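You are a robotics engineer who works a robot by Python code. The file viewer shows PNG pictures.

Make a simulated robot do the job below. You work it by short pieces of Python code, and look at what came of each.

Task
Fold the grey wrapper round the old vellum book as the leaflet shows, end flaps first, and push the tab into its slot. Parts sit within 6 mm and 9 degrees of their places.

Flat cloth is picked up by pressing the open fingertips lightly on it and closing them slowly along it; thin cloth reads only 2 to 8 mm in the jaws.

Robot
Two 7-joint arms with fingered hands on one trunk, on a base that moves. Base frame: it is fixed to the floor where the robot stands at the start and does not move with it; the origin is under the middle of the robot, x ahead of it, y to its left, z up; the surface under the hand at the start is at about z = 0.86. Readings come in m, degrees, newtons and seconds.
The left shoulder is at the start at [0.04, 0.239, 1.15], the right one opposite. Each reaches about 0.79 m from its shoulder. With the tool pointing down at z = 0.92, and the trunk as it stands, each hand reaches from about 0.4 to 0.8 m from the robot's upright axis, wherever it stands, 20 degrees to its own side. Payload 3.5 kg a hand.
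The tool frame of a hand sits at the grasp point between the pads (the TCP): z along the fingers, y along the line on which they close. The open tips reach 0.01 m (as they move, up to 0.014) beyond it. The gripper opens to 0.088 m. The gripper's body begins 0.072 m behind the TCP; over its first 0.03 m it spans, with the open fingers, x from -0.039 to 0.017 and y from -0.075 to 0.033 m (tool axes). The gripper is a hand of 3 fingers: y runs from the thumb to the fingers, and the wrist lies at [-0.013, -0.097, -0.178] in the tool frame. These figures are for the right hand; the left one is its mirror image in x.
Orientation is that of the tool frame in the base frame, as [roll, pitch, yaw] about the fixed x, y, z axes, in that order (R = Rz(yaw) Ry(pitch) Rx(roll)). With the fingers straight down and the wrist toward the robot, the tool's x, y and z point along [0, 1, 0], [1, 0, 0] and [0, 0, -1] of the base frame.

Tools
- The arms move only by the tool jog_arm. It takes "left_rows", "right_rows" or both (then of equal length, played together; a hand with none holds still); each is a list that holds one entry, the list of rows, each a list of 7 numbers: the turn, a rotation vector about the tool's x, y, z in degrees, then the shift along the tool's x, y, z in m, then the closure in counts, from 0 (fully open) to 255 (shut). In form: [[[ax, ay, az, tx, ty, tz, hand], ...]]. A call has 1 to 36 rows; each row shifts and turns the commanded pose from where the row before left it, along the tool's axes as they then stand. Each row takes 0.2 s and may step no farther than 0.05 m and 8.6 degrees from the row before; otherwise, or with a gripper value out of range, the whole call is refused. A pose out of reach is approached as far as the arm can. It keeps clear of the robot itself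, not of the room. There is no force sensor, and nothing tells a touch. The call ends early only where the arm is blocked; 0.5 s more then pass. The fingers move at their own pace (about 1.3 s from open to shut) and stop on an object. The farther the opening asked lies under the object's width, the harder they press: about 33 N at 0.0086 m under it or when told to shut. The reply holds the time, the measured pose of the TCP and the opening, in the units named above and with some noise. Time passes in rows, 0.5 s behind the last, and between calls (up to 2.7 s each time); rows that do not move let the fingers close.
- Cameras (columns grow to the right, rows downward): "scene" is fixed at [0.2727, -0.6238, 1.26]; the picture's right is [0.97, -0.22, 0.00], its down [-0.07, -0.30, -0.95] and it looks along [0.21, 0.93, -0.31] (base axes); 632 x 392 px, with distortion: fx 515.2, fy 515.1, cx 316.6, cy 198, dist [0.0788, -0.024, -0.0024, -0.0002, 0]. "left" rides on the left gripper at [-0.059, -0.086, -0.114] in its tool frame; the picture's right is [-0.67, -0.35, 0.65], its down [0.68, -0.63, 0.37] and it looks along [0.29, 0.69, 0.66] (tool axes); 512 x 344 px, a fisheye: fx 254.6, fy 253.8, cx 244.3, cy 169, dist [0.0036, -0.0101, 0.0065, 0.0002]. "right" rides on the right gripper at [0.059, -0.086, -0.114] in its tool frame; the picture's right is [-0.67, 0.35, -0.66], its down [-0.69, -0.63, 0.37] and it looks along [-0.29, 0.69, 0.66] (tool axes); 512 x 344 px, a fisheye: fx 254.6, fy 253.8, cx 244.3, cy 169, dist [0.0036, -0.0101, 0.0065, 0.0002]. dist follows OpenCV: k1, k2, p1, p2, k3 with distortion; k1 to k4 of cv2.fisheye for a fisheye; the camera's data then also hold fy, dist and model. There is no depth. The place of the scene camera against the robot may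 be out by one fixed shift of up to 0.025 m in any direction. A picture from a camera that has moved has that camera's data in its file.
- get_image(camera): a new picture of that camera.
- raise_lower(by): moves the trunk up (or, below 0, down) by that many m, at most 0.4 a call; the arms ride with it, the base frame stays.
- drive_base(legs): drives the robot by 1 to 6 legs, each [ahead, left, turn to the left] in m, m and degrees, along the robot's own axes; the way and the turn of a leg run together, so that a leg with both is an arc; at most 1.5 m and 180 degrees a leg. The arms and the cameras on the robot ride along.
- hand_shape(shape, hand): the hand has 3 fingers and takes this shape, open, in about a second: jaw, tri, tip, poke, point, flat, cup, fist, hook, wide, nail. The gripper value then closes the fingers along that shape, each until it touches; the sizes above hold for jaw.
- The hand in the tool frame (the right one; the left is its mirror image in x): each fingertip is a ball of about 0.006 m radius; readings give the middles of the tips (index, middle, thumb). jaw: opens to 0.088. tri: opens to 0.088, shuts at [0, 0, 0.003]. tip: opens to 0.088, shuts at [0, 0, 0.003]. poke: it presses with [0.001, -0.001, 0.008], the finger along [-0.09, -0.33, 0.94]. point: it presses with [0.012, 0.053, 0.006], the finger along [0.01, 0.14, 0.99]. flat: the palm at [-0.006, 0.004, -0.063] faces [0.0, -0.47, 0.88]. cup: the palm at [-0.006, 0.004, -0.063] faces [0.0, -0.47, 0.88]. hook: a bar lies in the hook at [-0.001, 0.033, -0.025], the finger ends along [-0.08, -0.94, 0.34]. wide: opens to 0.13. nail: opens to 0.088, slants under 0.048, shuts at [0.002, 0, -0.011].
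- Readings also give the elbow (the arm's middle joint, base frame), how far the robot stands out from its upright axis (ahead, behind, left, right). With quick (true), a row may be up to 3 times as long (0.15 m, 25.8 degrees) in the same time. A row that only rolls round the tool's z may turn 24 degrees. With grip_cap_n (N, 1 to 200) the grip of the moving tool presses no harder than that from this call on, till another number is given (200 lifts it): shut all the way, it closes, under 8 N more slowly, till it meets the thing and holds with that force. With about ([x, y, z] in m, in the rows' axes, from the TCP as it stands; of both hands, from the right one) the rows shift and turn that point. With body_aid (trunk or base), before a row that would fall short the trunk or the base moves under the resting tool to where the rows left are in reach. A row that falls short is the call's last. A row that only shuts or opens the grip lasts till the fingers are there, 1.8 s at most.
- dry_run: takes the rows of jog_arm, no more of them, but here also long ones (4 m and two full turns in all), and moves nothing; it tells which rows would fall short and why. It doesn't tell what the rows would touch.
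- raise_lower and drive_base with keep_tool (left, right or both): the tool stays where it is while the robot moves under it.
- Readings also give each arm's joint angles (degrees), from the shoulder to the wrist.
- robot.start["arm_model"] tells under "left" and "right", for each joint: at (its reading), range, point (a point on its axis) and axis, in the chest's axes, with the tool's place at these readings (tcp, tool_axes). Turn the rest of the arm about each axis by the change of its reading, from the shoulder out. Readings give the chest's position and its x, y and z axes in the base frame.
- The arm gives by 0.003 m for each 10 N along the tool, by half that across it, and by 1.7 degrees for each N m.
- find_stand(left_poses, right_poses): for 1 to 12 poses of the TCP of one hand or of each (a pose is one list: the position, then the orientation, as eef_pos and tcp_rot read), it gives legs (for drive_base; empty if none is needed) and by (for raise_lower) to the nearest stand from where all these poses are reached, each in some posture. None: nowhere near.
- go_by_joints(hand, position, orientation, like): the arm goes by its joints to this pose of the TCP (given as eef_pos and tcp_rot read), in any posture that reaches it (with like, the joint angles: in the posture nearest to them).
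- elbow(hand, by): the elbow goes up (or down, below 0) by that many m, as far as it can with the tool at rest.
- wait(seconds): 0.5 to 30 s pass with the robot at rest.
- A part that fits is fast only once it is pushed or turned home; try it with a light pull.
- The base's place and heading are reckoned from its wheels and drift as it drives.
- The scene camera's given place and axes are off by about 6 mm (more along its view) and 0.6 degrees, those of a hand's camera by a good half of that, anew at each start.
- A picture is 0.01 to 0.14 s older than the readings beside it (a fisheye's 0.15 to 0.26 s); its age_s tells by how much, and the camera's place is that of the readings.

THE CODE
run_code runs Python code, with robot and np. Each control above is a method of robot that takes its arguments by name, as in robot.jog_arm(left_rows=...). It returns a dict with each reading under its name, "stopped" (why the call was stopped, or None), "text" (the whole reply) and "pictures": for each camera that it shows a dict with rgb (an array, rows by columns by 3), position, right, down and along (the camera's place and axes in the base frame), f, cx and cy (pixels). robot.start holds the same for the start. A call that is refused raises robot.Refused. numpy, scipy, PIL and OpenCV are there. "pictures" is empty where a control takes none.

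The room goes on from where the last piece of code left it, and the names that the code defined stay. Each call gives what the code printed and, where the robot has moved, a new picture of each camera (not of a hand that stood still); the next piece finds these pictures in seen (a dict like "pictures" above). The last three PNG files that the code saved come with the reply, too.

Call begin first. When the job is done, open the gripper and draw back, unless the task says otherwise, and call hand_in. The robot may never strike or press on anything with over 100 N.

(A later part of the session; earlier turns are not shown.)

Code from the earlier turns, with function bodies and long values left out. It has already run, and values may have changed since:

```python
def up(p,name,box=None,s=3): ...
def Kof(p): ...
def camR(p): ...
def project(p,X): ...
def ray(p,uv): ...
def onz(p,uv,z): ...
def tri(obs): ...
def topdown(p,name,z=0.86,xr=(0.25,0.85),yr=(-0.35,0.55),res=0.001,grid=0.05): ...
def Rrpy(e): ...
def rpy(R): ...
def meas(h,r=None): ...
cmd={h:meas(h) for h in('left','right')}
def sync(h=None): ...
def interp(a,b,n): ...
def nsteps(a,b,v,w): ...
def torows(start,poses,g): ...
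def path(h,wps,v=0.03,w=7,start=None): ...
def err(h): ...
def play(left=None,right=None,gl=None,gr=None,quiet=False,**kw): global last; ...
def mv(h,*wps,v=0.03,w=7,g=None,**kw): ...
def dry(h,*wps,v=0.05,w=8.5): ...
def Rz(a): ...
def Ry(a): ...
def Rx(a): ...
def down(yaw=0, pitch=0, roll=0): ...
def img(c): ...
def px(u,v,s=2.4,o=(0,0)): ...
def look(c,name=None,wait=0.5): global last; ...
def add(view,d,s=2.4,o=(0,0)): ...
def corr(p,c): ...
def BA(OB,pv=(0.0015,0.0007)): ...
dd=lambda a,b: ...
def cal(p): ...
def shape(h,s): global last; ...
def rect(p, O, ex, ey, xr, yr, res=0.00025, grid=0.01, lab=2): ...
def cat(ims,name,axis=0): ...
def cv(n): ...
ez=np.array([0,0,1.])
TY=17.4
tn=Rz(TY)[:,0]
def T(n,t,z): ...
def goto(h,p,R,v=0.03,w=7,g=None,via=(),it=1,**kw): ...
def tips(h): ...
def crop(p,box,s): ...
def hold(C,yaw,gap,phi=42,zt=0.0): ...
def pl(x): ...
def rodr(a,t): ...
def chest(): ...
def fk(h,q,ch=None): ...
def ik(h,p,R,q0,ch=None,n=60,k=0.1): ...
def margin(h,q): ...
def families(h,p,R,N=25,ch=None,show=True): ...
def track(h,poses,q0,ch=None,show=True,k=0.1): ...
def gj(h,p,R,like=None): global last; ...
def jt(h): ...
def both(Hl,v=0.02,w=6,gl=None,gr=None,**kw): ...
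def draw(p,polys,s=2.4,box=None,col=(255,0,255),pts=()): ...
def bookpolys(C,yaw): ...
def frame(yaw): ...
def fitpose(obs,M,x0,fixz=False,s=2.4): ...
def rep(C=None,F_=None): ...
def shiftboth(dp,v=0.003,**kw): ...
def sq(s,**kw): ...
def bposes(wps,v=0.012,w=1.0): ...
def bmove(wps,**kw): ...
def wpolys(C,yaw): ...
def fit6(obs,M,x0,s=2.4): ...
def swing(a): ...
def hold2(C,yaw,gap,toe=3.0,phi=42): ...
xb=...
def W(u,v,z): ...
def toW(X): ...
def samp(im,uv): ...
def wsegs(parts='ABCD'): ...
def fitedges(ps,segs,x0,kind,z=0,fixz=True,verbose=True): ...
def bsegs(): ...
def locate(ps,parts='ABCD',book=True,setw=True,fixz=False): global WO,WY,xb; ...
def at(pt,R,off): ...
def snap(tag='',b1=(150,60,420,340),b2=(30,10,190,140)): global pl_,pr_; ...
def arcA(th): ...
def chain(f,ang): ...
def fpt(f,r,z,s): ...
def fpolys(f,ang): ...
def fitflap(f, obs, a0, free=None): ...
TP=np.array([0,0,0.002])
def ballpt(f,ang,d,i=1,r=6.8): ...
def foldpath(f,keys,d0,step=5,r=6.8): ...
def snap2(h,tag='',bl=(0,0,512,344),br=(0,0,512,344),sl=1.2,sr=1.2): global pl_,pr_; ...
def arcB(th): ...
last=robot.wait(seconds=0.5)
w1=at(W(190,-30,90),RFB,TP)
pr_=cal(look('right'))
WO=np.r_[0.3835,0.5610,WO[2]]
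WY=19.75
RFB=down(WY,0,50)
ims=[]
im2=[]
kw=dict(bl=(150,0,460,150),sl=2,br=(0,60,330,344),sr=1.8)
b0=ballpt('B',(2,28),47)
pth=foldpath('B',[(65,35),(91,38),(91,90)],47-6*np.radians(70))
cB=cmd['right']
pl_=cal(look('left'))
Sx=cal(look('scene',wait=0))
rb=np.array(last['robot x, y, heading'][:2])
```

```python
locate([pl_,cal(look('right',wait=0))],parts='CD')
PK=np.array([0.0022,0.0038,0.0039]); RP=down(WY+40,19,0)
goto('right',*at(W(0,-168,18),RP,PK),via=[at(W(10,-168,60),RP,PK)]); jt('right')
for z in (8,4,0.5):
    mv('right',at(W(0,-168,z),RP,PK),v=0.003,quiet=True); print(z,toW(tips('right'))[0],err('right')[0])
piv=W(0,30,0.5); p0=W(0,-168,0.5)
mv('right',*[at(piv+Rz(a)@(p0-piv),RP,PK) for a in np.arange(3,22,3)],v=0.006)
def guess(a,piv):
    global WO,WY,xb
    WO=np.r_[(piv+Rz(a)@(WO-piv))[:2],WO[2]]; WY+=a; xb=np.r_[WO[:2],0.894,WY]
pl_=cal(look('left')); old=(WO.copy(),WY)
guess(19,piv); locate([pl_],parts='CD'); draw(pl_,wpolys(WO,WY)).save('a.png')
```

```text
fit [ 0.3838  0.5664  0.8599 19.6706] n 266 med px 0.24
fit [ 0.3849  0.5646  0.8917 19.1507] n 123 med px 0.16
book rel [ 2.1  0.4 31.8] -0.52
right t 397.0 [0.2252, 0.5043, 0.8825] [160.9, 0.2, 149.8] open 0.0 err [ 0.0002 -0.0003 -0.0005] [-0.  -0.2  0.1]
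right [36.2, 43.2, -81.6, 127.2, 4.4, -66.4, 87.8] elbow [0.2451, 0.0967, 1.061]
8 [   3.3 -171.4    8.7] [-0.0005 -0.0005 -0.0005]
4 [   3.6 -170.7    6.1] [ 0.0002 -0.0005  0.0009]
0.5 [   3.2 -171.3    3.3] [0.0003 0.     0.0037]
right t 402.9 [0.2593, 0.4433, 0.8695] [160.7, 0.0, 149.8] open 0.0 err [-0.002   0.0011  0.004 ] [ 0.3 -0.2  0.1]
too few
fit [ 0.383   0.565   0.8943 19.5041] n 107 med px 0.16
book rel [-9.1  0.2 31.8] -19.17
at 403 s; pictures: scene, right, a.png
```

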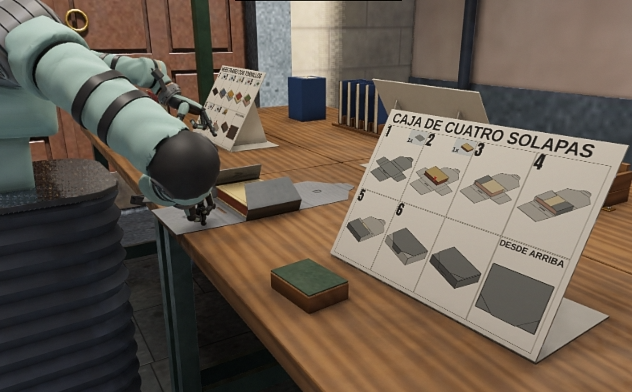

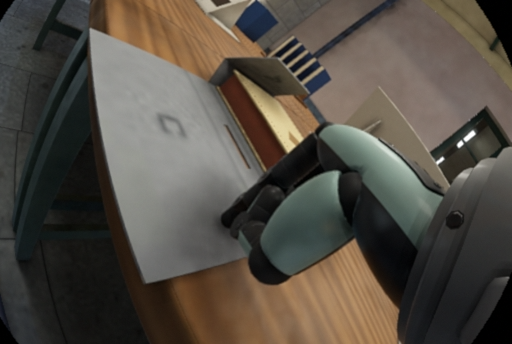

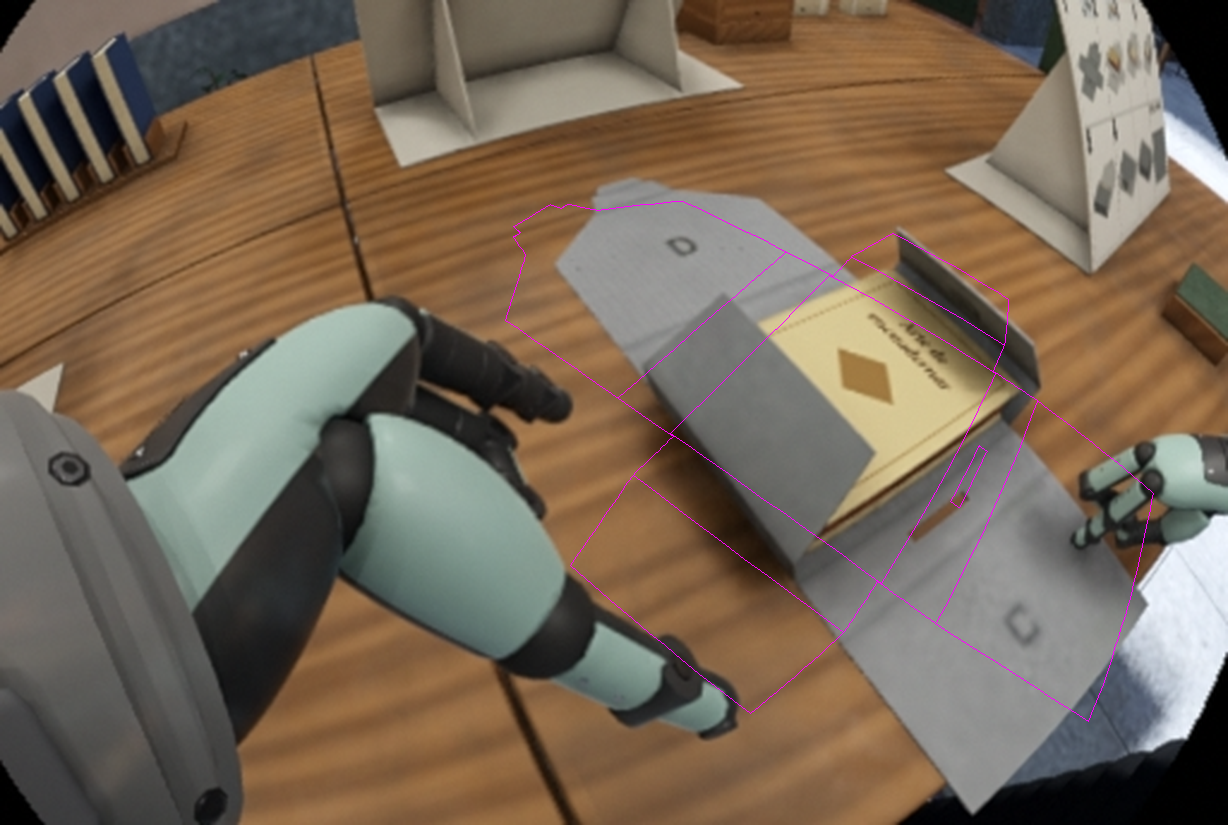

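```python
WO,WY=old[0].copy(),old[1]; xb=np.r_[WO[:2],0.894,WY]
mv('right',(cmd['right'][0]+ez*0.05,None),v=0.01,quiet=True)
shape('right','jaw')
hy=WY+25
goto('right',W(-10,-148,16),down(hy,1.5,0),via=[(W(0,-148,60),down(hy,1.5,0))]); jt('right')
for z in (7,3,0.5):
    mv('right',(W(-10,-148,z),None),v=0.003,quiet=True); print(z,toW(tips('right')).tolist(),err('right')[0])
def turn(h,piv,a,shift=(0,0,0),step=1.5):
    p0,R0=cmd[h]; n=int(np.ceil(max(abs(a)/step,np.linalg.norm(shift)/0.004)))
    return [(piv+Rz(a*i/n)@(p0-piv)+np.array(shift)*i/n,Rz(a*i/n)@R0) for i in range(1,n+1)]
play(right=turn('right',piv,12))
pl_=cal(look('left'))
guess(9,piv); draw(pl_,wpolys(WO,WY)).save('a.png')
```

```text
right jaw 0.0794 [[0.0044, 0.0472, 0.0025], [-0.0098, 0.0449, 0.0044], [0.0, -0.0468, 0.0021]]
right t 408.1 [0.2409, 0.5244, 0.8794] [178.4, 0.1, 134.5] open 0.0828 err [-0.0001 -0.0016  0.0009] [-0.  -0.1 -0.2]
right [45.8, 32.2, -77.9, 121.0, 39.2, -94.8, 101.2] elbow [0.276, 0.1751, 1.0674]
7 [[-33.1, -107.3, 9.6], [-19.9, -99.8, 9.3], [12.8, -195.4, 7.6]] [-0.0006 -0.0025  0.0032]
3 [[-32.5, -106.3, 5.0], [-20.4, -99.4, 4.0], [13.2, -194.4, 2.5]] [ 0.0005 -0.0026  0.0024]
0.5 [[-32.5, -106.1, 4.7], [-20.4, -99.2, 3.7], [14.3, -195.2, 2.1]] [ 0.0007 -0.0026  0.0044]
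right t 412.5 [0.2537, 0.4901, 0.8712] [178.9, 0.1, 146.2] open 0.077 err [-0.0016 -0.0015  0.0082] [-0.4  0.1 -0.5]
at 413 s; pictures: scene, right, a.png
```

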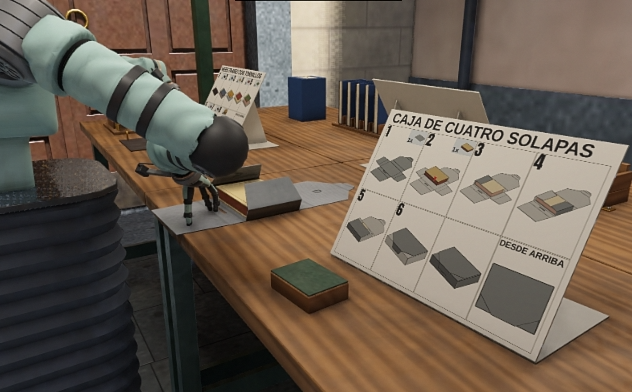

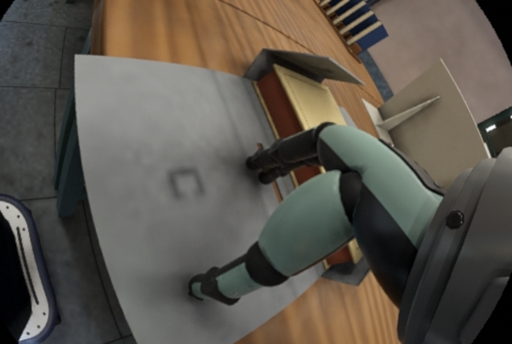

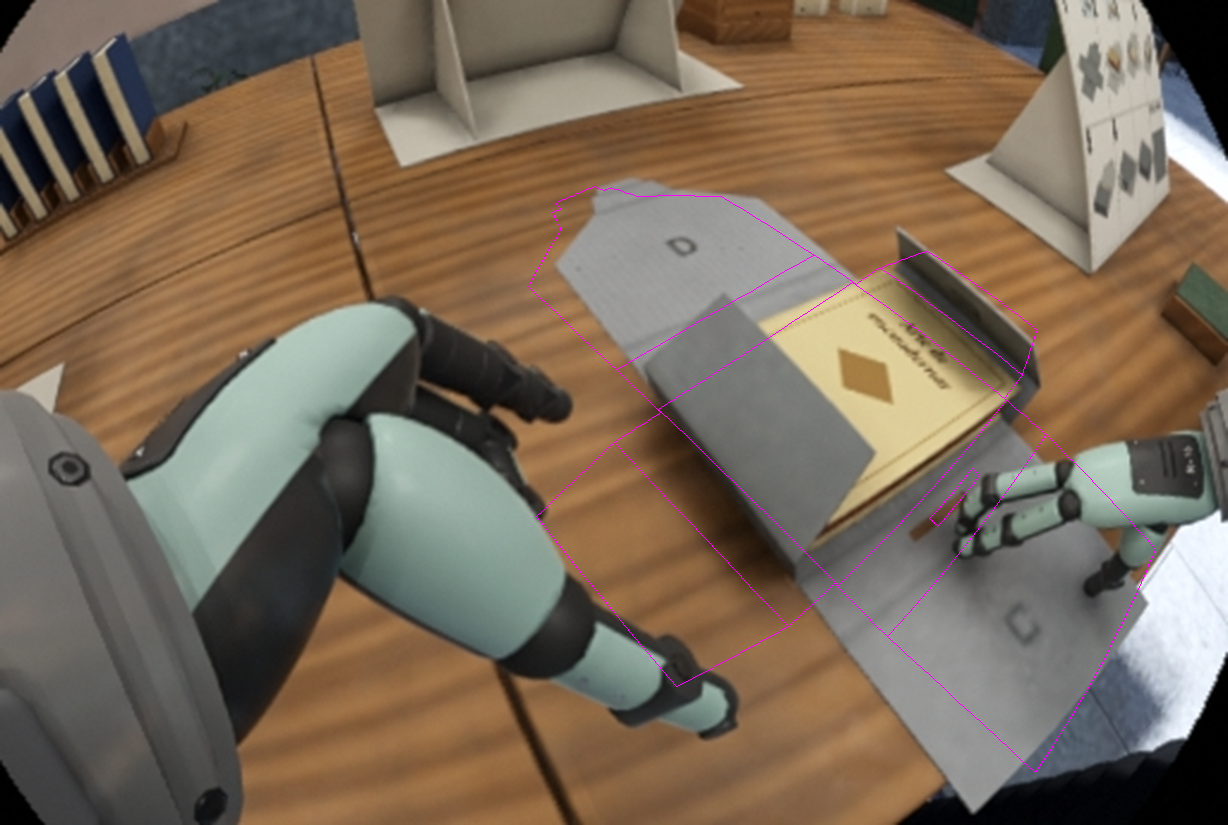

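```python
WO,WY=old[0].copy(),old[1]; xb=np.r_[WO[:2],0.894,WY]
mv('right',(cmd['right'][0]+ez*0.012,None),v=0.004,quiet=True)
goto('right',W(190,-60,110),down(WY,0,40),via=[(W(60,-148,110),down(WY+20,0,15))]); shape('right','tip')
pl_=cal(look('left')); pr_=cal(look('right',wait=0)); locate([pl_,pr_],parts='CD')
def hold3(C,yaw,half,phi=40,toe=1.0):
    u=Rz(yaw-90)[:,0]; out={}
    for h,sg in (('right',1),('left',-1)):
        R=down(yaw-sg*toe,0,sg*phi); out[h]=(np.asarray(C)+u*sg*half-R@np.array([0,0,0.001]),R)
    return out
C0=W(0,0,14); C1=T(0.50,0.395,C0[2]); C2=T(0.50,0.37,C0[2]); jt('left'); jt('right')
for h in ('left','right'):
    print('stage1'); o=track(h,path(h,[hold3(C0,WY,0.104)[h],hold3(C1,WY+45,0.104)[h]]),last[h+'_joint angles'])
    print('stage2'); o=track(h,path(h,[hold3(C0+ez*0.1,WY,0.104)[h],hold3(C1,WY-45,0.07)[h],hold3(C2,TY,0.07)[h]]),last[h+'_joint angles'])
```

```text
right t 419.8 [0.3919, 0.368, 0.9725] [-179.8, -40.2, 109.8] open 0.082 err [0.0007 0.0007 0.    ] [0.1 0.2 0.3]
right tip 0.0807 [[-0.0004, 0.0481, 0.0022], [-0.0071, -0.0034, -0.0379], [-0.0002, -0.0496, 0.0008]]
fit [ 0.3881  0.566   0.8599 19.7582] n 327 med px 0.51
fit [ 0.3867  0.5647  0.8917 19.2926] n 218 med px 0.36
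book rel [ 0.8 -1.7 31.8] -0.47
left [37.4, 75.2, -46.9, 120.0, 86.2, -43.9, 71.3] elbow [-0.1051, 0.9455, 1.1987]
right [36.1, 79.5, -59.3, 120.8, 49.8, -23.6, 91.8] elbow [0.2335, -0.0261, 1.2067]
stage1
left 0 [ 37.  69. -48. 117.  79. -43.  74.] m 27 e 0.0 elb [-0.09  0.94  1.17]
left 2 [ 34.  58. -49. 110.  64. -43.  78.] m 34 e 0.0 elb [-0.07  0.91  1.12]
left 4 [ 31.  46. -48. 101.  52. -41.  79.] m 43 e 0.0 elb [-0.05  0.88  1.07]
left 7 [ 16.  29. -37. 106.  27. -57.  94.] m 38 e 0.0 elb [-0.09  0.8   0.99]
left 9 [  4.  14. -34. 112.   9. -68. 102.] m 32 e 0.0 elb [-0.12  0.71  0.96]
left 12 [ -9.  -2. -39. 114. -20. -77. 118.] m 21 e 0.0 elb [-0.16  0.6   0.95]
stage2
left 0 [ 38.  69. -48. 117.  78. -45.  78.] m 27 e 0.0 elb [-0.08  0.94  1.17]
left 3 [ 38.  49. -47. 109.  55. -51.  90.] m 35 e 0.0 elb [-0.03  0.89  1.1 ]
left 6 [ 48.  46. -59.  92.  84. -35.  48.] m 52 e 0.0 elb [0.01 0.88 1.12]
left 10 [ 48.  21. -44.  56. 115. -65.  -1.] m 44 e 0.0 elb [0.07 0.78 1.07]
left 13 [ 38.  28. -46.  80.  85. -47.  29.] m 51 e 0.0 elb [0.02 0.81 1.04]
left 17 [ 22.  23. -40.  99.  39. -53.  76.] m 45 e 0.0 elb [-0.05  0.78  0.99]
stage1
right 0 [ 35.  72. -58. 117.  48. -27.  92.] m 27 e 0.0 elb [ 0.24 -0.01  1.17]
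right 2 [ 34.  60. -57. 108.  46. -31.  89.] m 36 e 0.0 elb [0.25 0.03 1.12]
right 4 [ 35.  49. -56.  97.  45. -31.  85.] m 47 e 0.0 elb [0.25 0.07 1.08]
right 6 [ 61.  53. -92.  87.  83.  -3.  49.] m 55 e 0.0 elb [0.32 0.11 1.17]
right 8 [  80.   44. -123.   74.   38.   26.   91.] m 24 e 0.0 elb [0.34 0.18 1.23]
right 11 [  73.   35. -112.   48.  -10.   56.  106.] m 35 e 0.0 elb [0.33 0.21 1.18]
stage2
right 0 [ 37.  74. -58. 119.  51. -30.  93.] m 25 e 0.0 elb [ 0.24 -0.01  1.19]
right 3 [ 43.  58. -55. 110.  54. -42.  94.] m 34 e 0.0 elb [0.28 0.05 1.14]
right 6 [ 19.  39. -39. 119.  30. -70. 114.] m 25 e 0.0 elb [0.19 0.07 1.02]
right 10 [ -5.   6. -33. 117. -10. -77. 117.] m 27 e 0.0 elb [0.02 0.17 0.95]
right 13 [ -0.  19. -28. 117.  14. -66.  97.] m 27 e 0.0 elb [0.07 0.12 0.96]
right 17 [ 14.  41. -33. 106.  48. -45.  70.] m 38 e 0.0 elb [0.17 0.05 1.02]
at 421 s; pictures: scene, right
```

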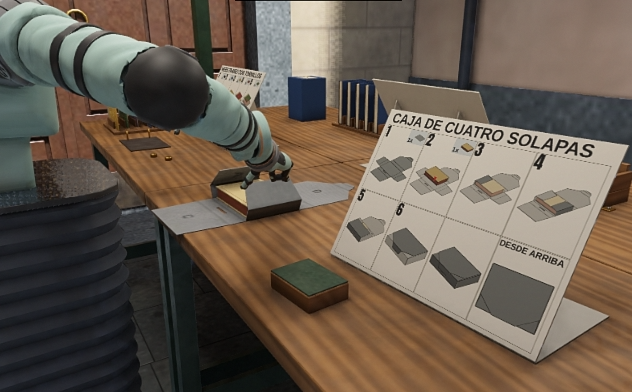

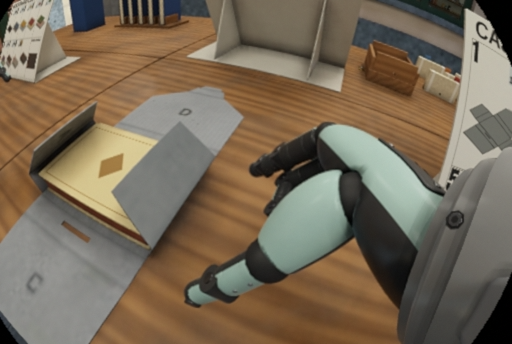

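```python
WO=np.r_[0.3828,0.5635,WO[2]]; WY=19.7; xb=np.r_[WO[:2],0.894,WY]
C0=W(0,0,14); F=frame(WY); bM=C0
sync(); both(hold3(C0+ez*0.04,WY,0.145),v=0.025,quiet=True)
sync(); both(hold3(C0,WY,0.128),v=0.012,quiet=True); rep()
for half in (0.108,0.103,0.100):
    both(hold3(C0,WY,half),v=0.003,quiet=True); rep()
```

```text
L [[-127.5, 48.1, -0.7], [-126.5, -50.9, -0.3]] e [0.5, -0.8, 0.3] [0.0, 0.1, -0.1] | R [[128.5, 46.2, 0.7], [128.6, -51.2, 0.8]] e [1.3, -1.6, 0.9] [0.1, -0.0, -0.1] span 255.6
L [[-107.4, 47.0, -0.1], [-106.6, -52.0, 0.3]] e [0.5, -2.0, 0.9] [0.1, -0.0, -0.2] | R [[107.5, 46.4, 0.3], [107.0, -50.9, -0.1]] e [-0.5, -1.3, 0.0] [0.2, 0.0, 0.0] span 214.2
L [[-102.8, 47.4, 0.2], [-103.7, -50.7, 1.3]] e [-0.0, -1.6, 1.3] [-0.1, 0.1, -0.4] | R [[104.7, 45.7, 0.4], [105.8, -49.9, -0.9]] e [1.9, -1.9, 0.1] [0.2, -0.2, 0.2] span 208.5
L [[-101.4, 46.9, 0.9], [-104.1, -52.0, 2.4]] e [-2.0, -2.5, 2.6] [-0.3, 0.1, -0.5] | R [[104.0, 48.2, 1.3], [105.1, -48.3, -0.7]] e [3.4, -1.4, 1.5] [0.1, -0.3, 0.6] span 207.3
at 431 s; pictures: scene, right, left
```

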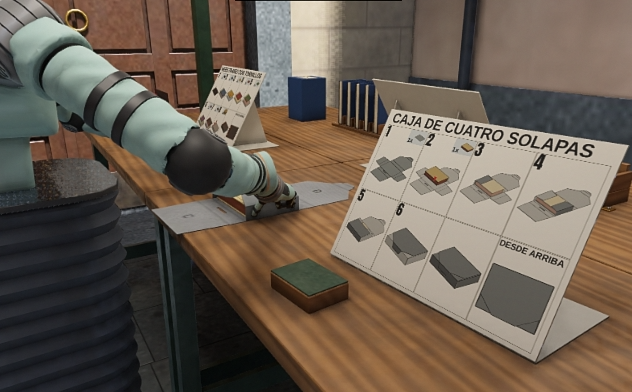

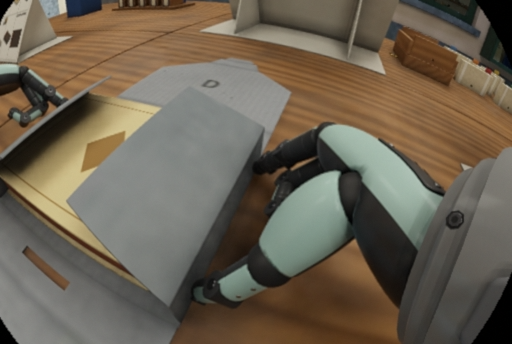

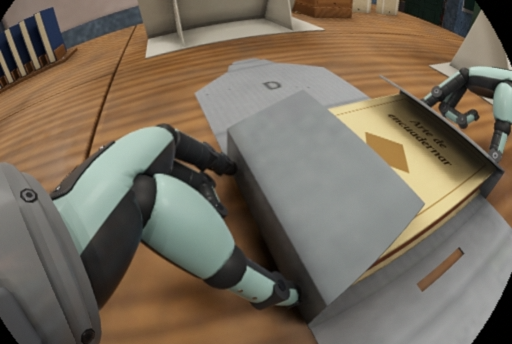

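```python
BF=[C0.copy(),WY]
REL={h:(Rz(-BF[1])@(cmd[h][0]-BF[0]),Rz(-BF[1])@cmd[h][1]) for h in cmd}
C1=T(0.51,0.415,C0[2]); Y0=WY
o=bposes([(C1,Y0+45)],v=0.03,w=4)
print(robot.dry_run(left_rows=[torows(cmd['left'],o['left'],0)],right_rows=[torows(cmd['right'],o['right'],0)])['text'])
bmove([(C0+(C1-C0)*0.4,Y0+20)],v=0.004,w=1.2); jt('left'); jt('right')
```

```text
every row is in reach
left fingertips at the last pose, as now bent (base frame): [[0.292, 0.635, 0.877], [0.241, 0.6, 0.904], [0.25, 0.546, 0.877]]
right fingertips at the last pose, as now bent (base frame): [[0.47, 0.545, 0.873], [0.48, 0.489, 0.903], [0.432, 0.461, 0.876]]
L [[-102.9, 39.9, 0.0], [-104.5, -48.4, 1.8]] e [-4.2, -0.9, 2.1] [0.1, 0.0, -0.1] | R [[104.6, 41.7, -1.5], [105.5, -47.3, 2.0]] e [6.0, 0.3, 1.7] [-0.3, -0.3, -0.6] span 208.8
left [11.1, 26.7, -37.1, 112.3, 18.0, -63.7, 104.1] elbow [-0.1096, 0.7818, 0.9835]
right [78.9, 47.5, -119.5, 80.7, 54.9, 17.7, 79.0] elbow [0.3407, 0.1628, 1.2284]
at 437 s; pictures: scene, right, left
```

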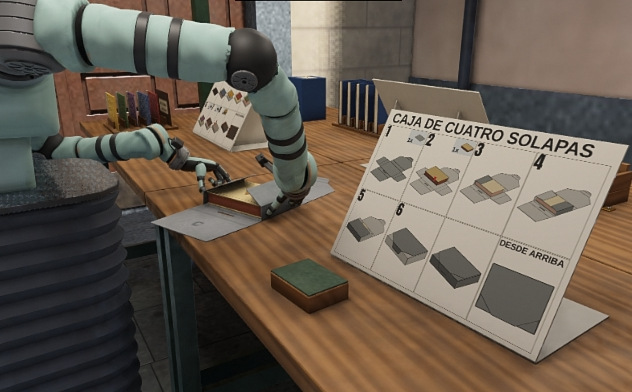

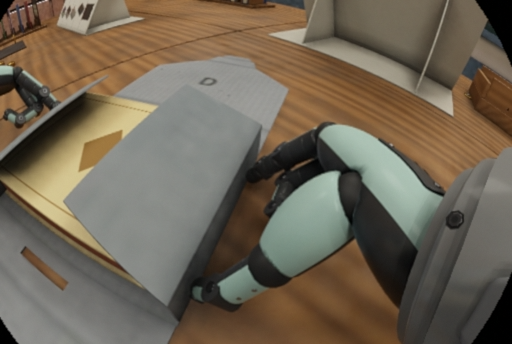

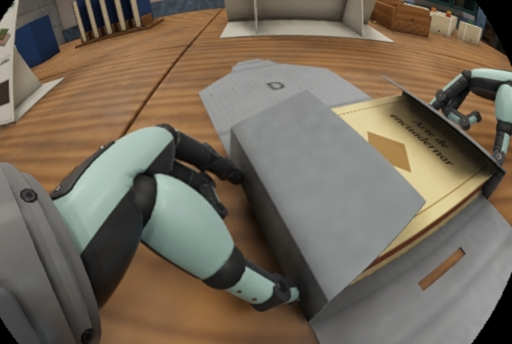

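```python
bmove([(C1,Y0+47)],v=0.004,w=1.2); jt('left'); jt('right')
u=frame(Y0+47)[:,0]
both({'left':(cmd['left'][0]-u*0.024+ez*0.002,cmd['left'][1]),'right':(cmd['right'][0]+u*0.020+ez*0.002,cmd['right'][1])},v=0.004,quiet=True)
both({'left':(cmd['left'][0]+ez*0.10,cmd['left'][1]),'right':(cmd['right'][0]+ez*0.10-tn*0.02,cmd['right'][1])},v=0.02,quiet=True)
WO=np.r_[C1[:2],WO[2]]; WY=Y0+47; xb=np.r_[WO[:2],0.894,WY]
pl_=cal(look('left')); pr_=cal(look('right',wait=0)); xl=locate([pl_],parts='CD',setw=False); xr=locate([pr_],parts='CD',setw=False)
```

```text
L [[-102.0, 39.4, -1.0], [-104.9, -48.7, 0.0]] e [-3.8, -1.6, 1.0] [0.2, -0.0, 0.2] | R [[102.2, 40.8, -1.7], [103.8, -48.2, 1.3]] e [4.2, -0.5, 1.0] [-0.3, -0.7, -0.6] span 206.4
left [0.9, 9.0, -46.1, 115.3, -10.6, -90.6, 135.6] elbow [-0.1367, 0.6759, 0.9509]
right [78.1, 27.8, -126.3, 40.7, 5.4, 60.9, 99.6] elbow [0.3323, 0.2566, 1.1909]
fit [ 0.3598  0.5509  0.8638 67.0301] n 136 med px 0.12
fit [ 0.3627  0.5518  0.8956 66.9729] n 112 med px 0.21
book rel [ 2.3  1.9 31.8] -0.06
fit [ 0.3644  0.5496  0.8647 67.1328] n 116 med px 0.13
fit [ 0.3664  0.5491  0.8965 66.8629] n 115 med px 0.2
book rel [ 2.   0.3 31.8] -0.27
at 449 s; pictures: scene, right, left
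```

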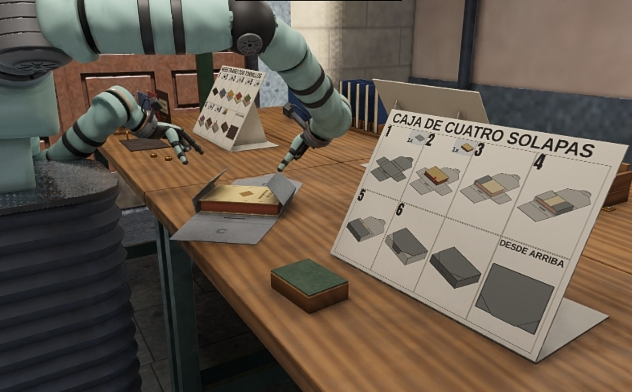

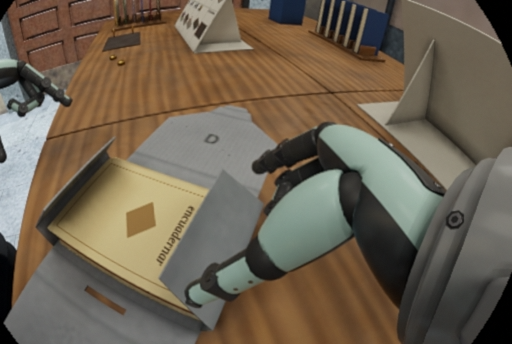

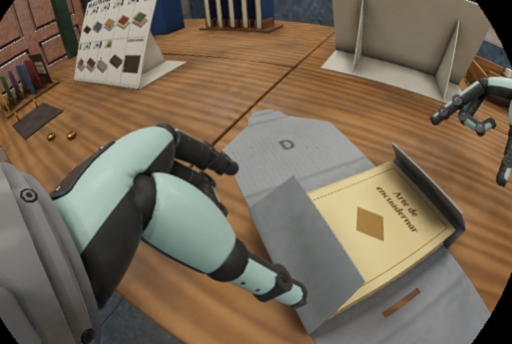

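```python
WO=np.r_[(xl[:2]+xr[:2])/2,WO[2]]; WY=67.05; xb=np.r_[WO[:2],0.894,WY]
sync(); Cc=W(0,3.5,125)
wl=[hold3(Cc,y,0.115)['left'] for y in np.linspace(WY,WY-90,14)]; wr=[hold3(Cc,y,0.115)['right'] for y in np.linspace(WY,WY-90,14)]
Pl=path('left',wl,v=0.04,w=7.5);Pr=path('right',wr,v=0.04,w=7.5)
txt=robot.dry_run(left_rows=[torows(cmd['left'],Pl,0)])['text']+robot.dry_run(right_rows=[torows(cmd['right'],Pr,0)])['text']; print(txt)
if txt.count('every row')==2:
    play(left=Pl,right=Pr); jt('left'); jt('right')
    pl_=cal(look('left')); pr_=cal(look('right',wait=0)); xl=locate([pl_],parts='CD',setw=False); xr=locate([pr_],parts='CD',setw=False)
```

```text
every row is in reach
left fingertips at the last pose, as now bent (base frame): [[0.453, 0.639, 0.985], [0.417, 0.689, 1.013], [0.362, 0.677, 0.986]]every row is in reach
right fingertips at the last pose, as now bent (base frame): [[0.364, 0.427, 0.987], [0.302, 0.419, 1.014], [0.272, 0.468, 0.988]]
left t 454.0 [0.4085, 0.6574, 0.9878] [179.9, 40.0, 67.7] open 0.088 err [-0.0001 -0.0026 -0.0005] [-0.  -0.1 -0.3]
right t 454.0 [0.3174, 0.4469, 0.9907] [-179.8, -40.4, 65.9] open 0.0784 err [-0.001  -0.0001  0.0024] [ 0.4 -0.  -0. ]
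left [51.6, 26.5, -28.4, 62.8, 113.7, -83.6, 15.3] elbow [0.0792, 0.813, 1.1001]
right [30.2, 40.3, -57.8, 139.3, 37.4, -125.1, 173.0] elbow [0.2325, 0.0957, 1.047]
fit [ 0.3617  0.5524  0.8653 67.2331] n 131 med px 0.09
fit [ 0.3648  0.5528  0.8971 67.1909] n 124 med px 0.29
book rel [ 2.7  1.6 31.8] -0.04
fit [ 0.3591  0.5488  0.8647 66.9172] n 131 med px 0.02
fit [ 0.3616  0.5499  0.8965 67.1274] n 125 med px 0.22
book rel [ 1.8  2.  31.8] 0.21
at 455 s; pictures: scene, right, left
```

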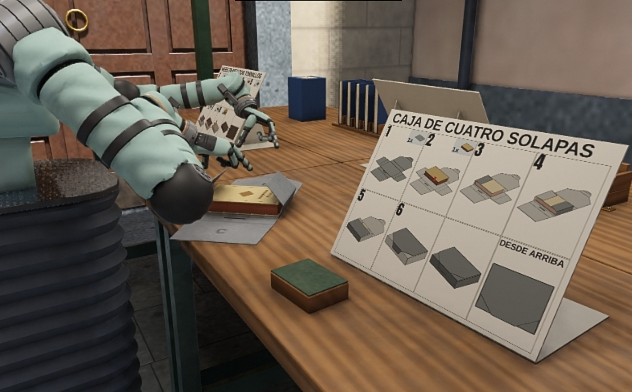

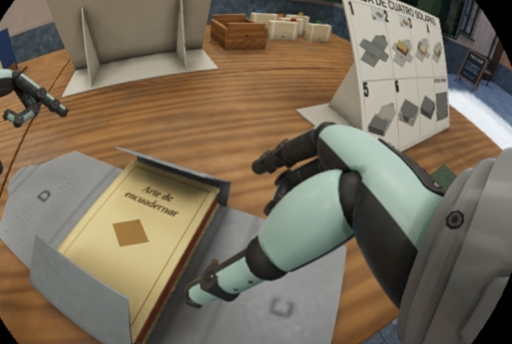

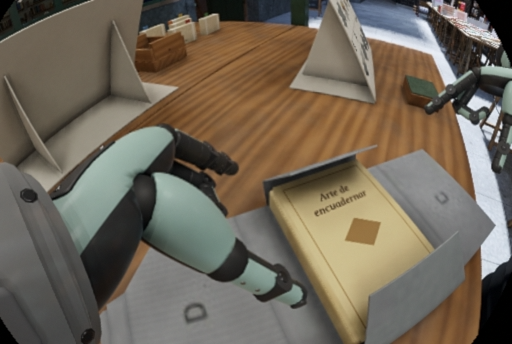

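```python
hy=WY-90; C0=W(0,4,16); F=frame(hy); bM=C0
sync(); both(hold3(C0+ez*0.03,hy,0.095),v=0.02,quiet=True)
sync(); both(hold3(C0,hy,0.082),v=0.012,quiet=True); rep(); jt('left'); jt('right')
for half in (0.071,0.066):
    both(hold3(C0,hy,half),v=0.003,quiet=True); rep()
C0=C0-ez*0.002; both(hold3(C0,hy,0.065),quiet=True); rep()
BF=[C0.copy(),hy]
REL={h:(Rz(-BF[1])@(cmd[h][0]-BF[0]),Rz(-BF[1])@cmd[h][1]) for h in cmd}
C2=T(0.50,0.366,C0[2])
pa=cal(look('right',wait=0))
bmove([(C0+(C2-C0)*0.45,hy+19)],v=0.004,w=1.2); jt('left'); jt('right')
pb=cal(look('right',wait=0)); cat([crop(x,(0,40,330,344),1.8) for x in (pa,pb)],'a.png',1)
```

```text
L [[-81.8, 51.0, -1.0], [-81.1, -48.0, 0.6]] e [0.1, 2.0, 0.4] [-0.2, 0.1, -0.2] | R [[82.8, 49.1, -3.1], [81.6, -50.3, -2.4]] e [0.7, 0.2, -2.5] [-0.1, -0.2, 0.0] span 163.6
left [45.7, 18.3, -29.1, 52.7, 106.9, -75.0, 0.3] elbow [0.0671, 0.773, 1.0581]
right [17.2, 28.8, -55.8, 117.0, 8.1, -95.7, 153.7] elbow [0.1563, 0.1185, 0.989]
L [[-71.7, 51.5, -0.7], [-71.7, -48.2, 0.1]] e [-0.8, 2.5, 0.7] [-0.1, 0.3, -0.2] | R [[70.9, 50.3, -1.9], [69.6, -49.1, -1.2]] e [-0.2, 1.4, -1.3] [-0.1, -0.2, 0.0] span 141.9
L [[-68.6, 51.7, 1.9], [-70.9, -48.7, 1.0]] e [-2.5, 1.9, 2.8] [0.0, 0.4, -0.3] | R [[70.0, 51.2, -3.4], [70.7, -50.6, -4.1]] e [3.0, 0.8, -2.4] [-0.2, -0.2, 0.0] span 140.1
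L [[-68.8, 52.8, -0.6], [-69.9, -49.3, 0.9]] e [-3.4, 2.2, 2.9] [-0.4, 0.6, -0.4] | R [[69.3, 50.5, -4.3], [70.4, -50.5, -3.9]] e [4.5, 1.4, -1.6] [-0.2, -0.2, 0.1] span 139.2
L [[-68.3, 51.3, 2.6], [-71.8, -46.5, 0.4]] e [-3.7, 2.2, 2.9] [-0.0, 0.4, -0.3] | R [[69.9, 50.4, -1.4], [70.0, -47.9, -1.7]] e [4.3, 1.3, -1.2] [0.3, -0.3, -0.7] span 140.0
left [31.7, 22.6, -33.2, 81.6, 78.9, -57.3, 31.1] elbow [0.003, 0.7863, 1.0184]
right [22.6, 44.2, -56.1, 116.0, 12.6, -66.7, 136.6] elbow [0.2016, 0.066, 1.041]
at 466 s; pictures: scene, right, left, a.png
```

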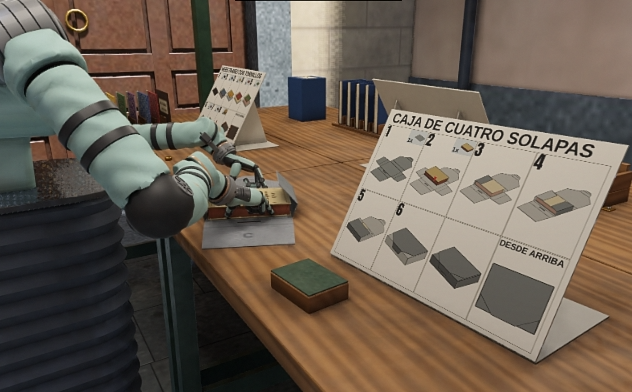

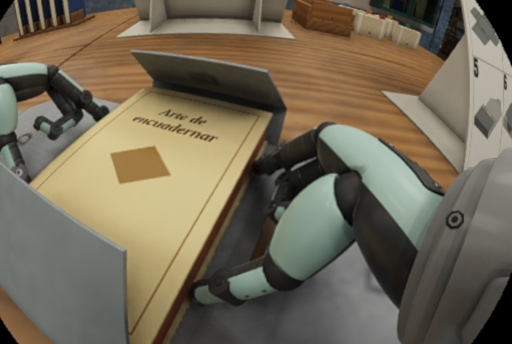

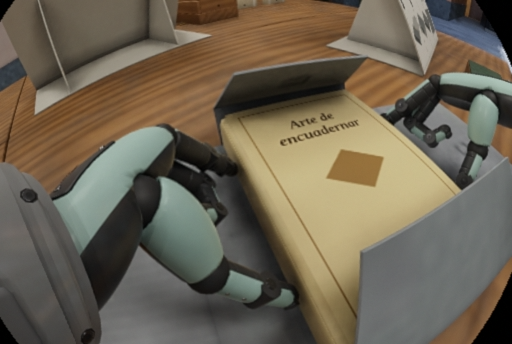

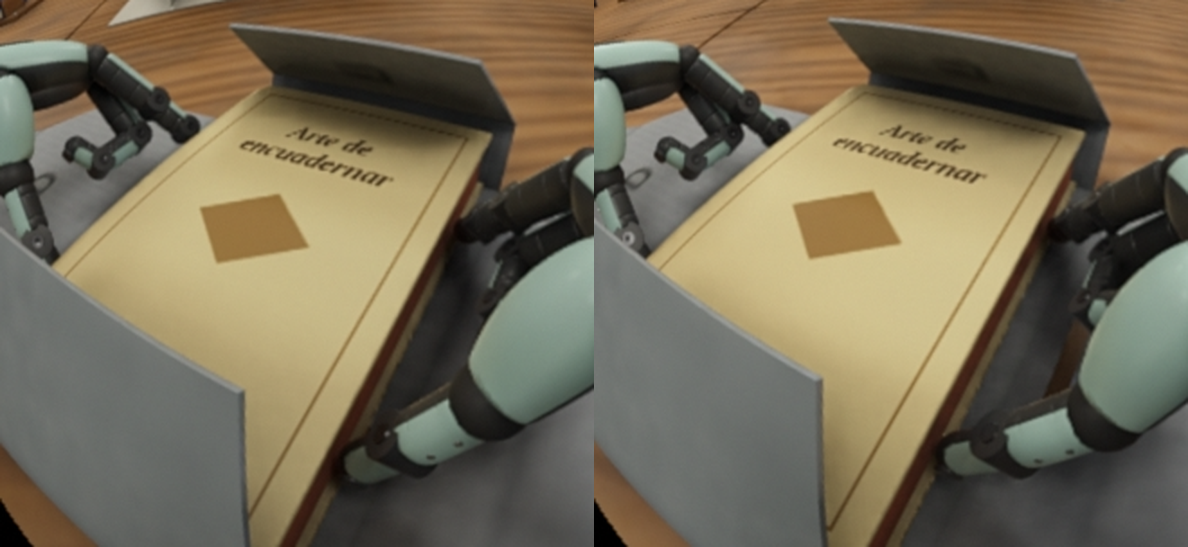

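```python
bmove([(C2,20.0)],v=0.004,w=1.2); jt('left'); jt('right')
u=frame(20)[:,0]
both({'left':(cmd['left'][0]-u*0.016+ez*0.002,cmd['left'][1]),'right':(cmd['right'][0]+u*0.016+ez*0.002,cmd['right'][1])},v=0.003,quiet=True)
sync(); both(hold3(C2+ez*0.11-tn*0.01,20,0.15),v=0.02,quiet=True)
WY=109.0; WO=np.r_[(C2-frame(WY)[:,1]*0.004)[:2],WO[2]]; xb=np.r_[WO[:2],0.894,WY]
pl_=cal(look('left')); pr_=cal(look('right',wait=0)); xl=locate([pl_],parts='CD',setw=False); xr=locate([pr_],parts='CD',setw=False)
cat([draw(pl_,wpolys(xl[:3],xl[3]),s=1.8),draw(pr_,wpolys(xr[:3],xr[3]),s=1.8)],'a.png')
```

```text
L [[-66.7, 44.3, -0.1], [-70.2, -43.9, 0.5]] e [-2.7, 2.4, 1.2] [0.0, 0.9, 0.1] | R [[71.3, 49.8, -3.0], [71.8, -45.9, -3.5]] e [5.9, 0.7, -2.7] [0.2, -0.2, -0.6] span 140.0
left [15.7, 12.4, -30.9, 100.6, 35.1, -61.3, 68.9] elbow [-0.0604, 0.7234, 0.9643]
right [38.8, 60.1, -70.1, 106.3, 21.6, -25.9, 112.9] elbow [0.259, 0.0345, 1.1297]
fit [  0.3696   0.4979   0.8649 107.9855] n 157 med px 0.1
fit [  0.3704   0.4972   0.8967 109.9387] n 125 med px 0.28
book rel [ 0.6 -0.9 31.8] 1.95
fit [  0.3717   0.4916   0.8635 107.8078] n 111 med px 0.02
fit [  0.372    0.4911   0.8953 109.9878] n 132 med px 0.22
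book rel [ 0.1 -0.5 31.8] 2.18
at 477 s; pictures: scene, right, left, a.png
```

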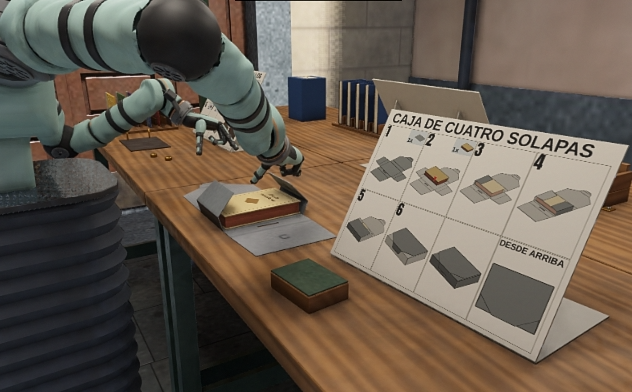

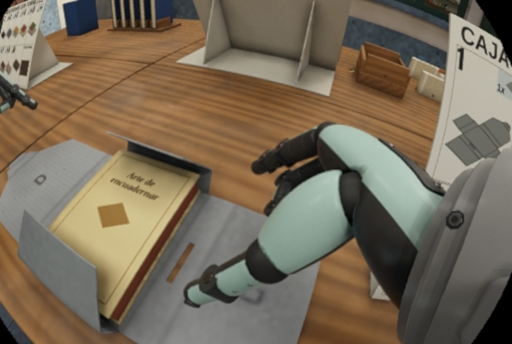

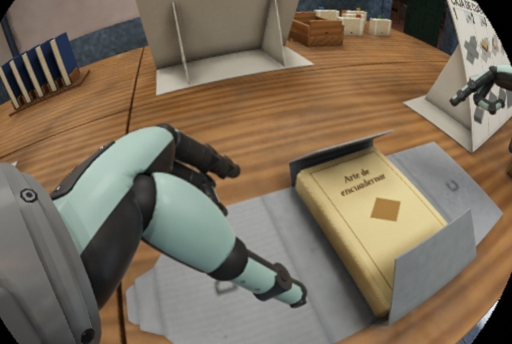

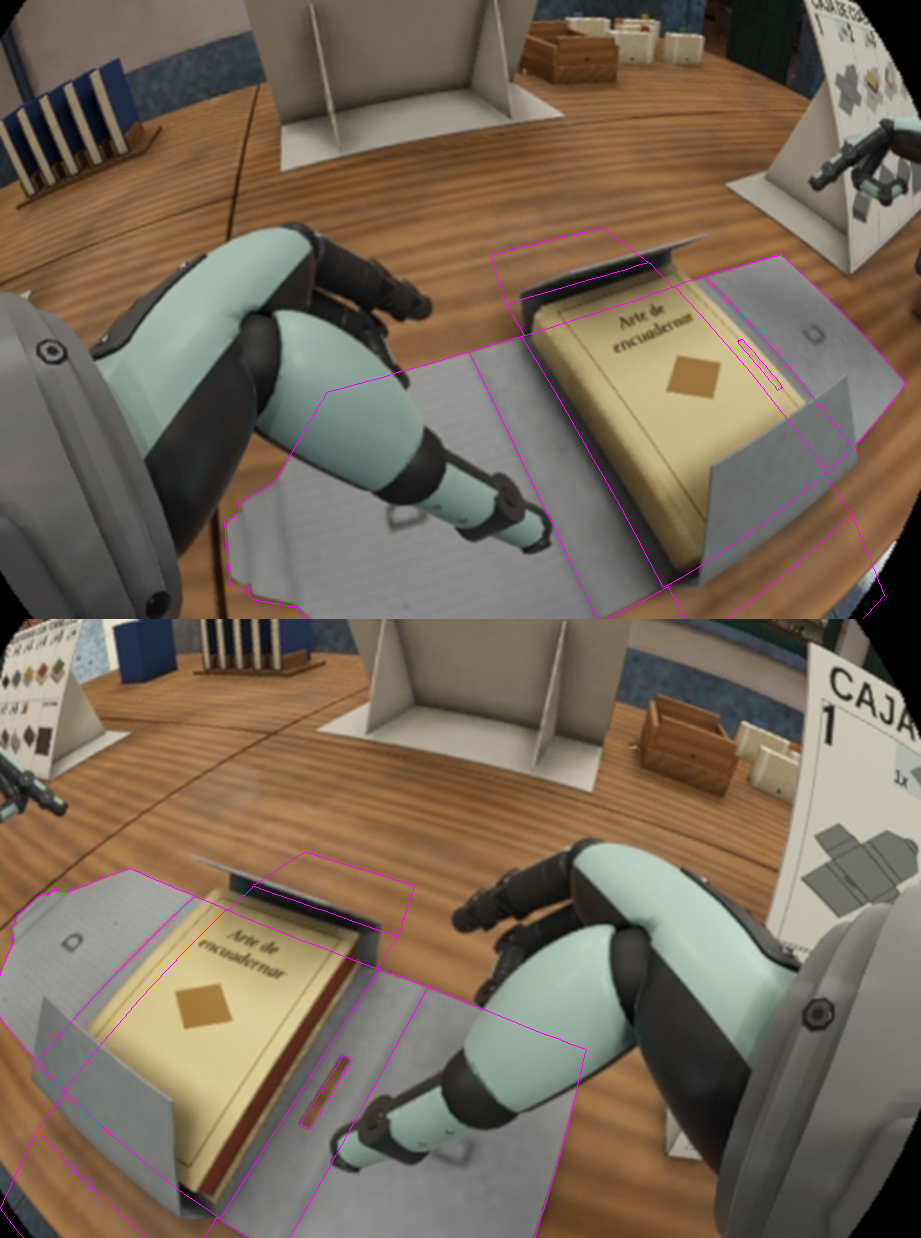

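```python
WH={}
def loc(h,parts='CD',book=True,p=None,wait=0.5):
    global WO,WY,xb
    p=p or cal(look(h,wait=wait))
    x=fitedges([p],wsegs(parts),[WO[0],WO[1],0.8622,WY],'grey',fixz=True)
    if book:
        sg,K=bsegs(); y=fitedges([p],sg,[x[0],x[1],x[2]+0.0318,x[3]+0.5],K,fixz=True,verbose=False)
        print('book rel',((y[:3]-x[:3])@frame(x[3])*1000).round(1),(y[3]-x[3]).round(2))
    WH[h]=(np.r_[x[:2],0.8625],x[3]); use(h); return p
def use(h):
    global WO,WY
    WO,WY=WH[h][0].copy(),WH[h][1]
WO=np.r_[0.3705,0.495,0.8625]; WY=107.9
loc('left',p=pl_); loc('right',p=pr_)
use('left'); HY=WY-90
RL=down(HY,0,-40); RR=down(HY,0,42)
goto('left',W(0,150,20),RL,v=0.02); mv('left',(W(0,150,2.5),None),v=0.003); print(toW(tips('left')).tolist())
use('right')
goto('right',W(0,-82,17),RR,v=0.015,via=[(W(0,-95,45),RR)]); print(toW(tips('right')).tolist())
for dv in (8,3,2):
    mv('right',(cmd['right'][0]+frame(WY)[:,1]*dv/1000,None),v=0.002,quiet=True)
    print(toW(tips('right'))[[0,2]].tolist()); pl_=cal(look('left',wait=0)); loc('left',p=pl_); use('right')
```

```text
fit [  0.372    0.4945   0.8622 107.7061] n 163 med px 0.18
book rel [ 0.5  1.1 31.8] 2.27
fit [  0.3725   0.4915   0.8622 107.8859] n 114 med px 0.14
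book rel [-0.1  0.6 31.8] 2.1
left t 481.6 [0.3257, 0.6367, 0.8816] [-179.5, 40.1, 108.1] open 0.0848 err [-0.0007 -0.0007 -0.0009] [-0.2  0.3  0.1]
left t 483.3 [0.3254, 0.6379, 0.867] [-179.6, 40.1, 108.1] open 0.0877 err [-0.001   0.0005  0.002 ] [-0.2  0.3  0.1]
[[48.3, 149.3, 2.8], [-3.7, 181.4, 30.8], [-51.0, 148.9, 5.3]]
right t 486.6 [0.3996, 0.4142, 0.8801] [-179.8, -42.3, 107.2] open 0.0771 err [0.0019 0.0007 0.0006] [ 0.2  0.2 -0.4]
[[51.1, -80.8, 16.3], [-1.2, -114.2, 41.6], [-48.5, -81.0, 16.9]]
[[51.4, -72.8, 15.7], [-48.2, -73.1, 16.3]]
fit [  0.3654   0.508    0.8622 106.3835] n 42 med px 0.2
book rel [-3.7 -7.2 31.8] 2.06
[[52.8, -70.7, 15.3], [-46.8, -70.9, 15.9]]
fit [  0.9705  -1.4741   0.8622 106.9712] n 40 med px 0.14
too few
book rel [ 0.   0.  31.8] 0.5
[[50.9, -67.9, 15.6], [-48.7, -68.3, 16.2]]
fit [  0.4653   0.182    0.8622 106.9785] n 41 med px 0.17
too few
book rel [ 0.   0.  31.8] 0.5
at 491 s; pictures: scene, right, left
```

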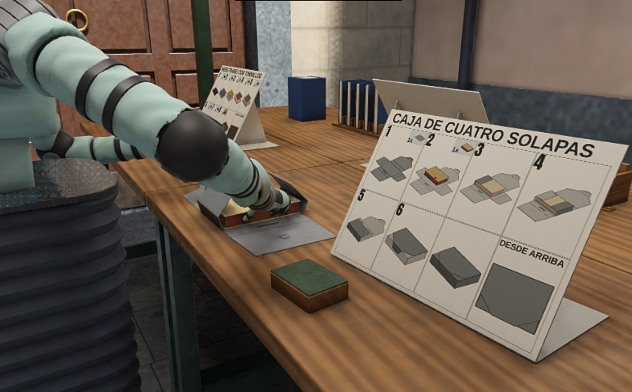

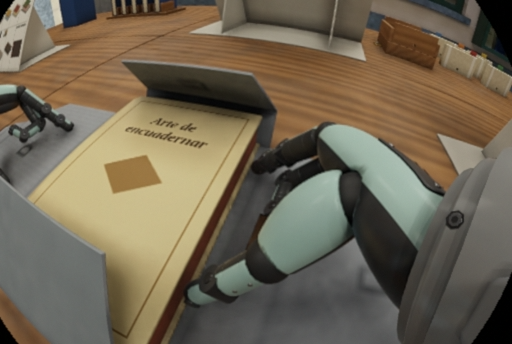

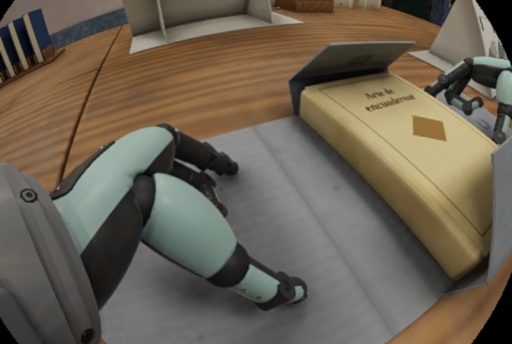

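```python
WH['left']=(np.array([0.372,0.4945,0.8625]),107.75); use('right')
mv('right',(cmd['right'][0]+frame(WY)[:,1]*0.0025,None),v=0.001,quiet=True); print(toW(tips('right'))[[0,2]].tolist())
cpush=cmd['right']
mv('right',(cpush[0]-frame(WY)[:,1]*0.012,None),(W(-20,-150,120),None),v=0.015,quiet=True)
pr_=loc('right')
```

```text
[[52.1, -65.9, 15.4], [-47.1, -67.3, 15.1]]
fit [  0.3714   0.4925   0.8622 107.8403] n 115 med px 0.24
book rel [-0.   1.1 31.8] 2.22
at 498 s; pictures: scene, right, left
```

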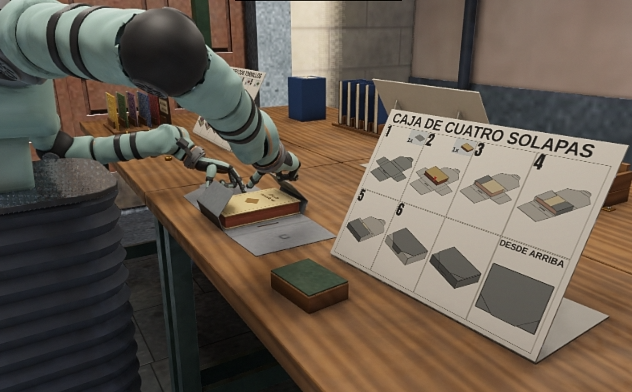

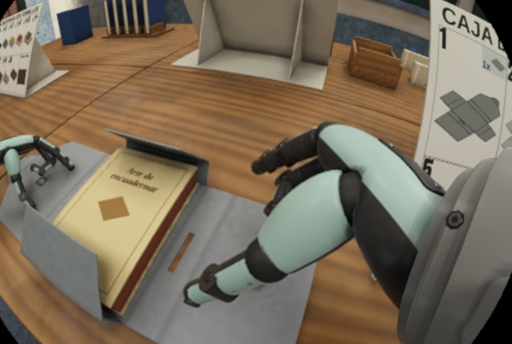

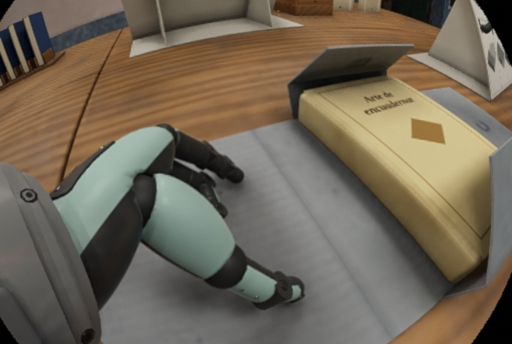

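```python
use('right'); RRp=down(HY,0,40)
goto('right',W(-10,-165,20),RRp,v=0.02); mv('right',(W(-10,-165,2.5),None),v=0.003); print(toW(tips('right')).tolist())
use('left'); mv('left',(cmd['left'][0]+ez*0.015,None),v=0.005,quiet=True)
IX=np.array([0,0.0485,0.002]); RLs=down(HY-5,0,-42)
goto('left',*at(W(76,88,16),RLs,IX),v=0.015,via=[at(W(76,110,30),RLs,IX)]); print(toW(tips('left')).tolist())
def bookyaw(p):
    sg,K=bsegs(); return fitedges([p],sg,[WO[0],WO[1],0.894,WY+1],K,fixz=True,verbose=False)
pr_=cal(look('right',wait=0)); y0=bookyaw(pr_); print(y0)
for dv in (9,3,2,2):
    mv('left',(cmd['left'][0]-frame(WY)[:,1]*dv/1000,None),v=0.002,quiet=True)
    pr_=cal(look('right',wait=0)); y=bookyaw(pr_); print(toW(tips('left'))[[0,2]].tolist(),((y[:3]-y0[:3])@frame(WY)*1000).round(1),(y[3]-y0[3]).round(2))
    if y[3]-y0[3]<-1.6: break
```

```text
right t 501.8 [0.4118, 0.3339, 0.8824] [179.7, -39.7, 108.1] open 0.0776 err [-0.0007  0.0015 -0.0001] [-0.2 -0.3  0.2]
right t 503.5 [0.41, 0.3328, 0.8674] [179.9, -39.8, 108.0] open 0.0782 err [-0.0025  0.0004  0.0024] [-0.2 -0.1  0.2]
[[36.5, -161.5, 4.1], [-15.2, -195.1, 30.3], [-61.5, -161.5, 5.4]]
left t 506.7 [0.3707, 0.592, 0.8794] [-179.7, 41.9, 103.0] open 0.0824 err [ 0.0008 -0.0001 -0.0006] [0.  0.2 0.1]
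[[77.1, 87.5, 15.0], [28.3, 124.9, 42.3], [-21.4, 97.5, 16.1]]
[  0.37117888   0.49560029   0.8940007  110.26568161]
[[77.5, 79.6, 14.8], [-21.0, 89.6, 15.9]] [-0.8 -2.  -0. ] 0.46
[[76.5, 75.0, 15.4], [-22.0, 84.9, 16.3]] [ 0.5 -1.4 -0. ] -0.01
[[76.6, 74.4, 15.0], [-22.0, 83.9, 15.9]] [ 1.2 -0.3 -0. ] 0.12
[[77.5, 70.6, 14.5], [-20.2, 80.3, 15.9]] [ 1.7 -1.5 -0. ] -0.69
at 512 s; pictures: scene, right, left
```

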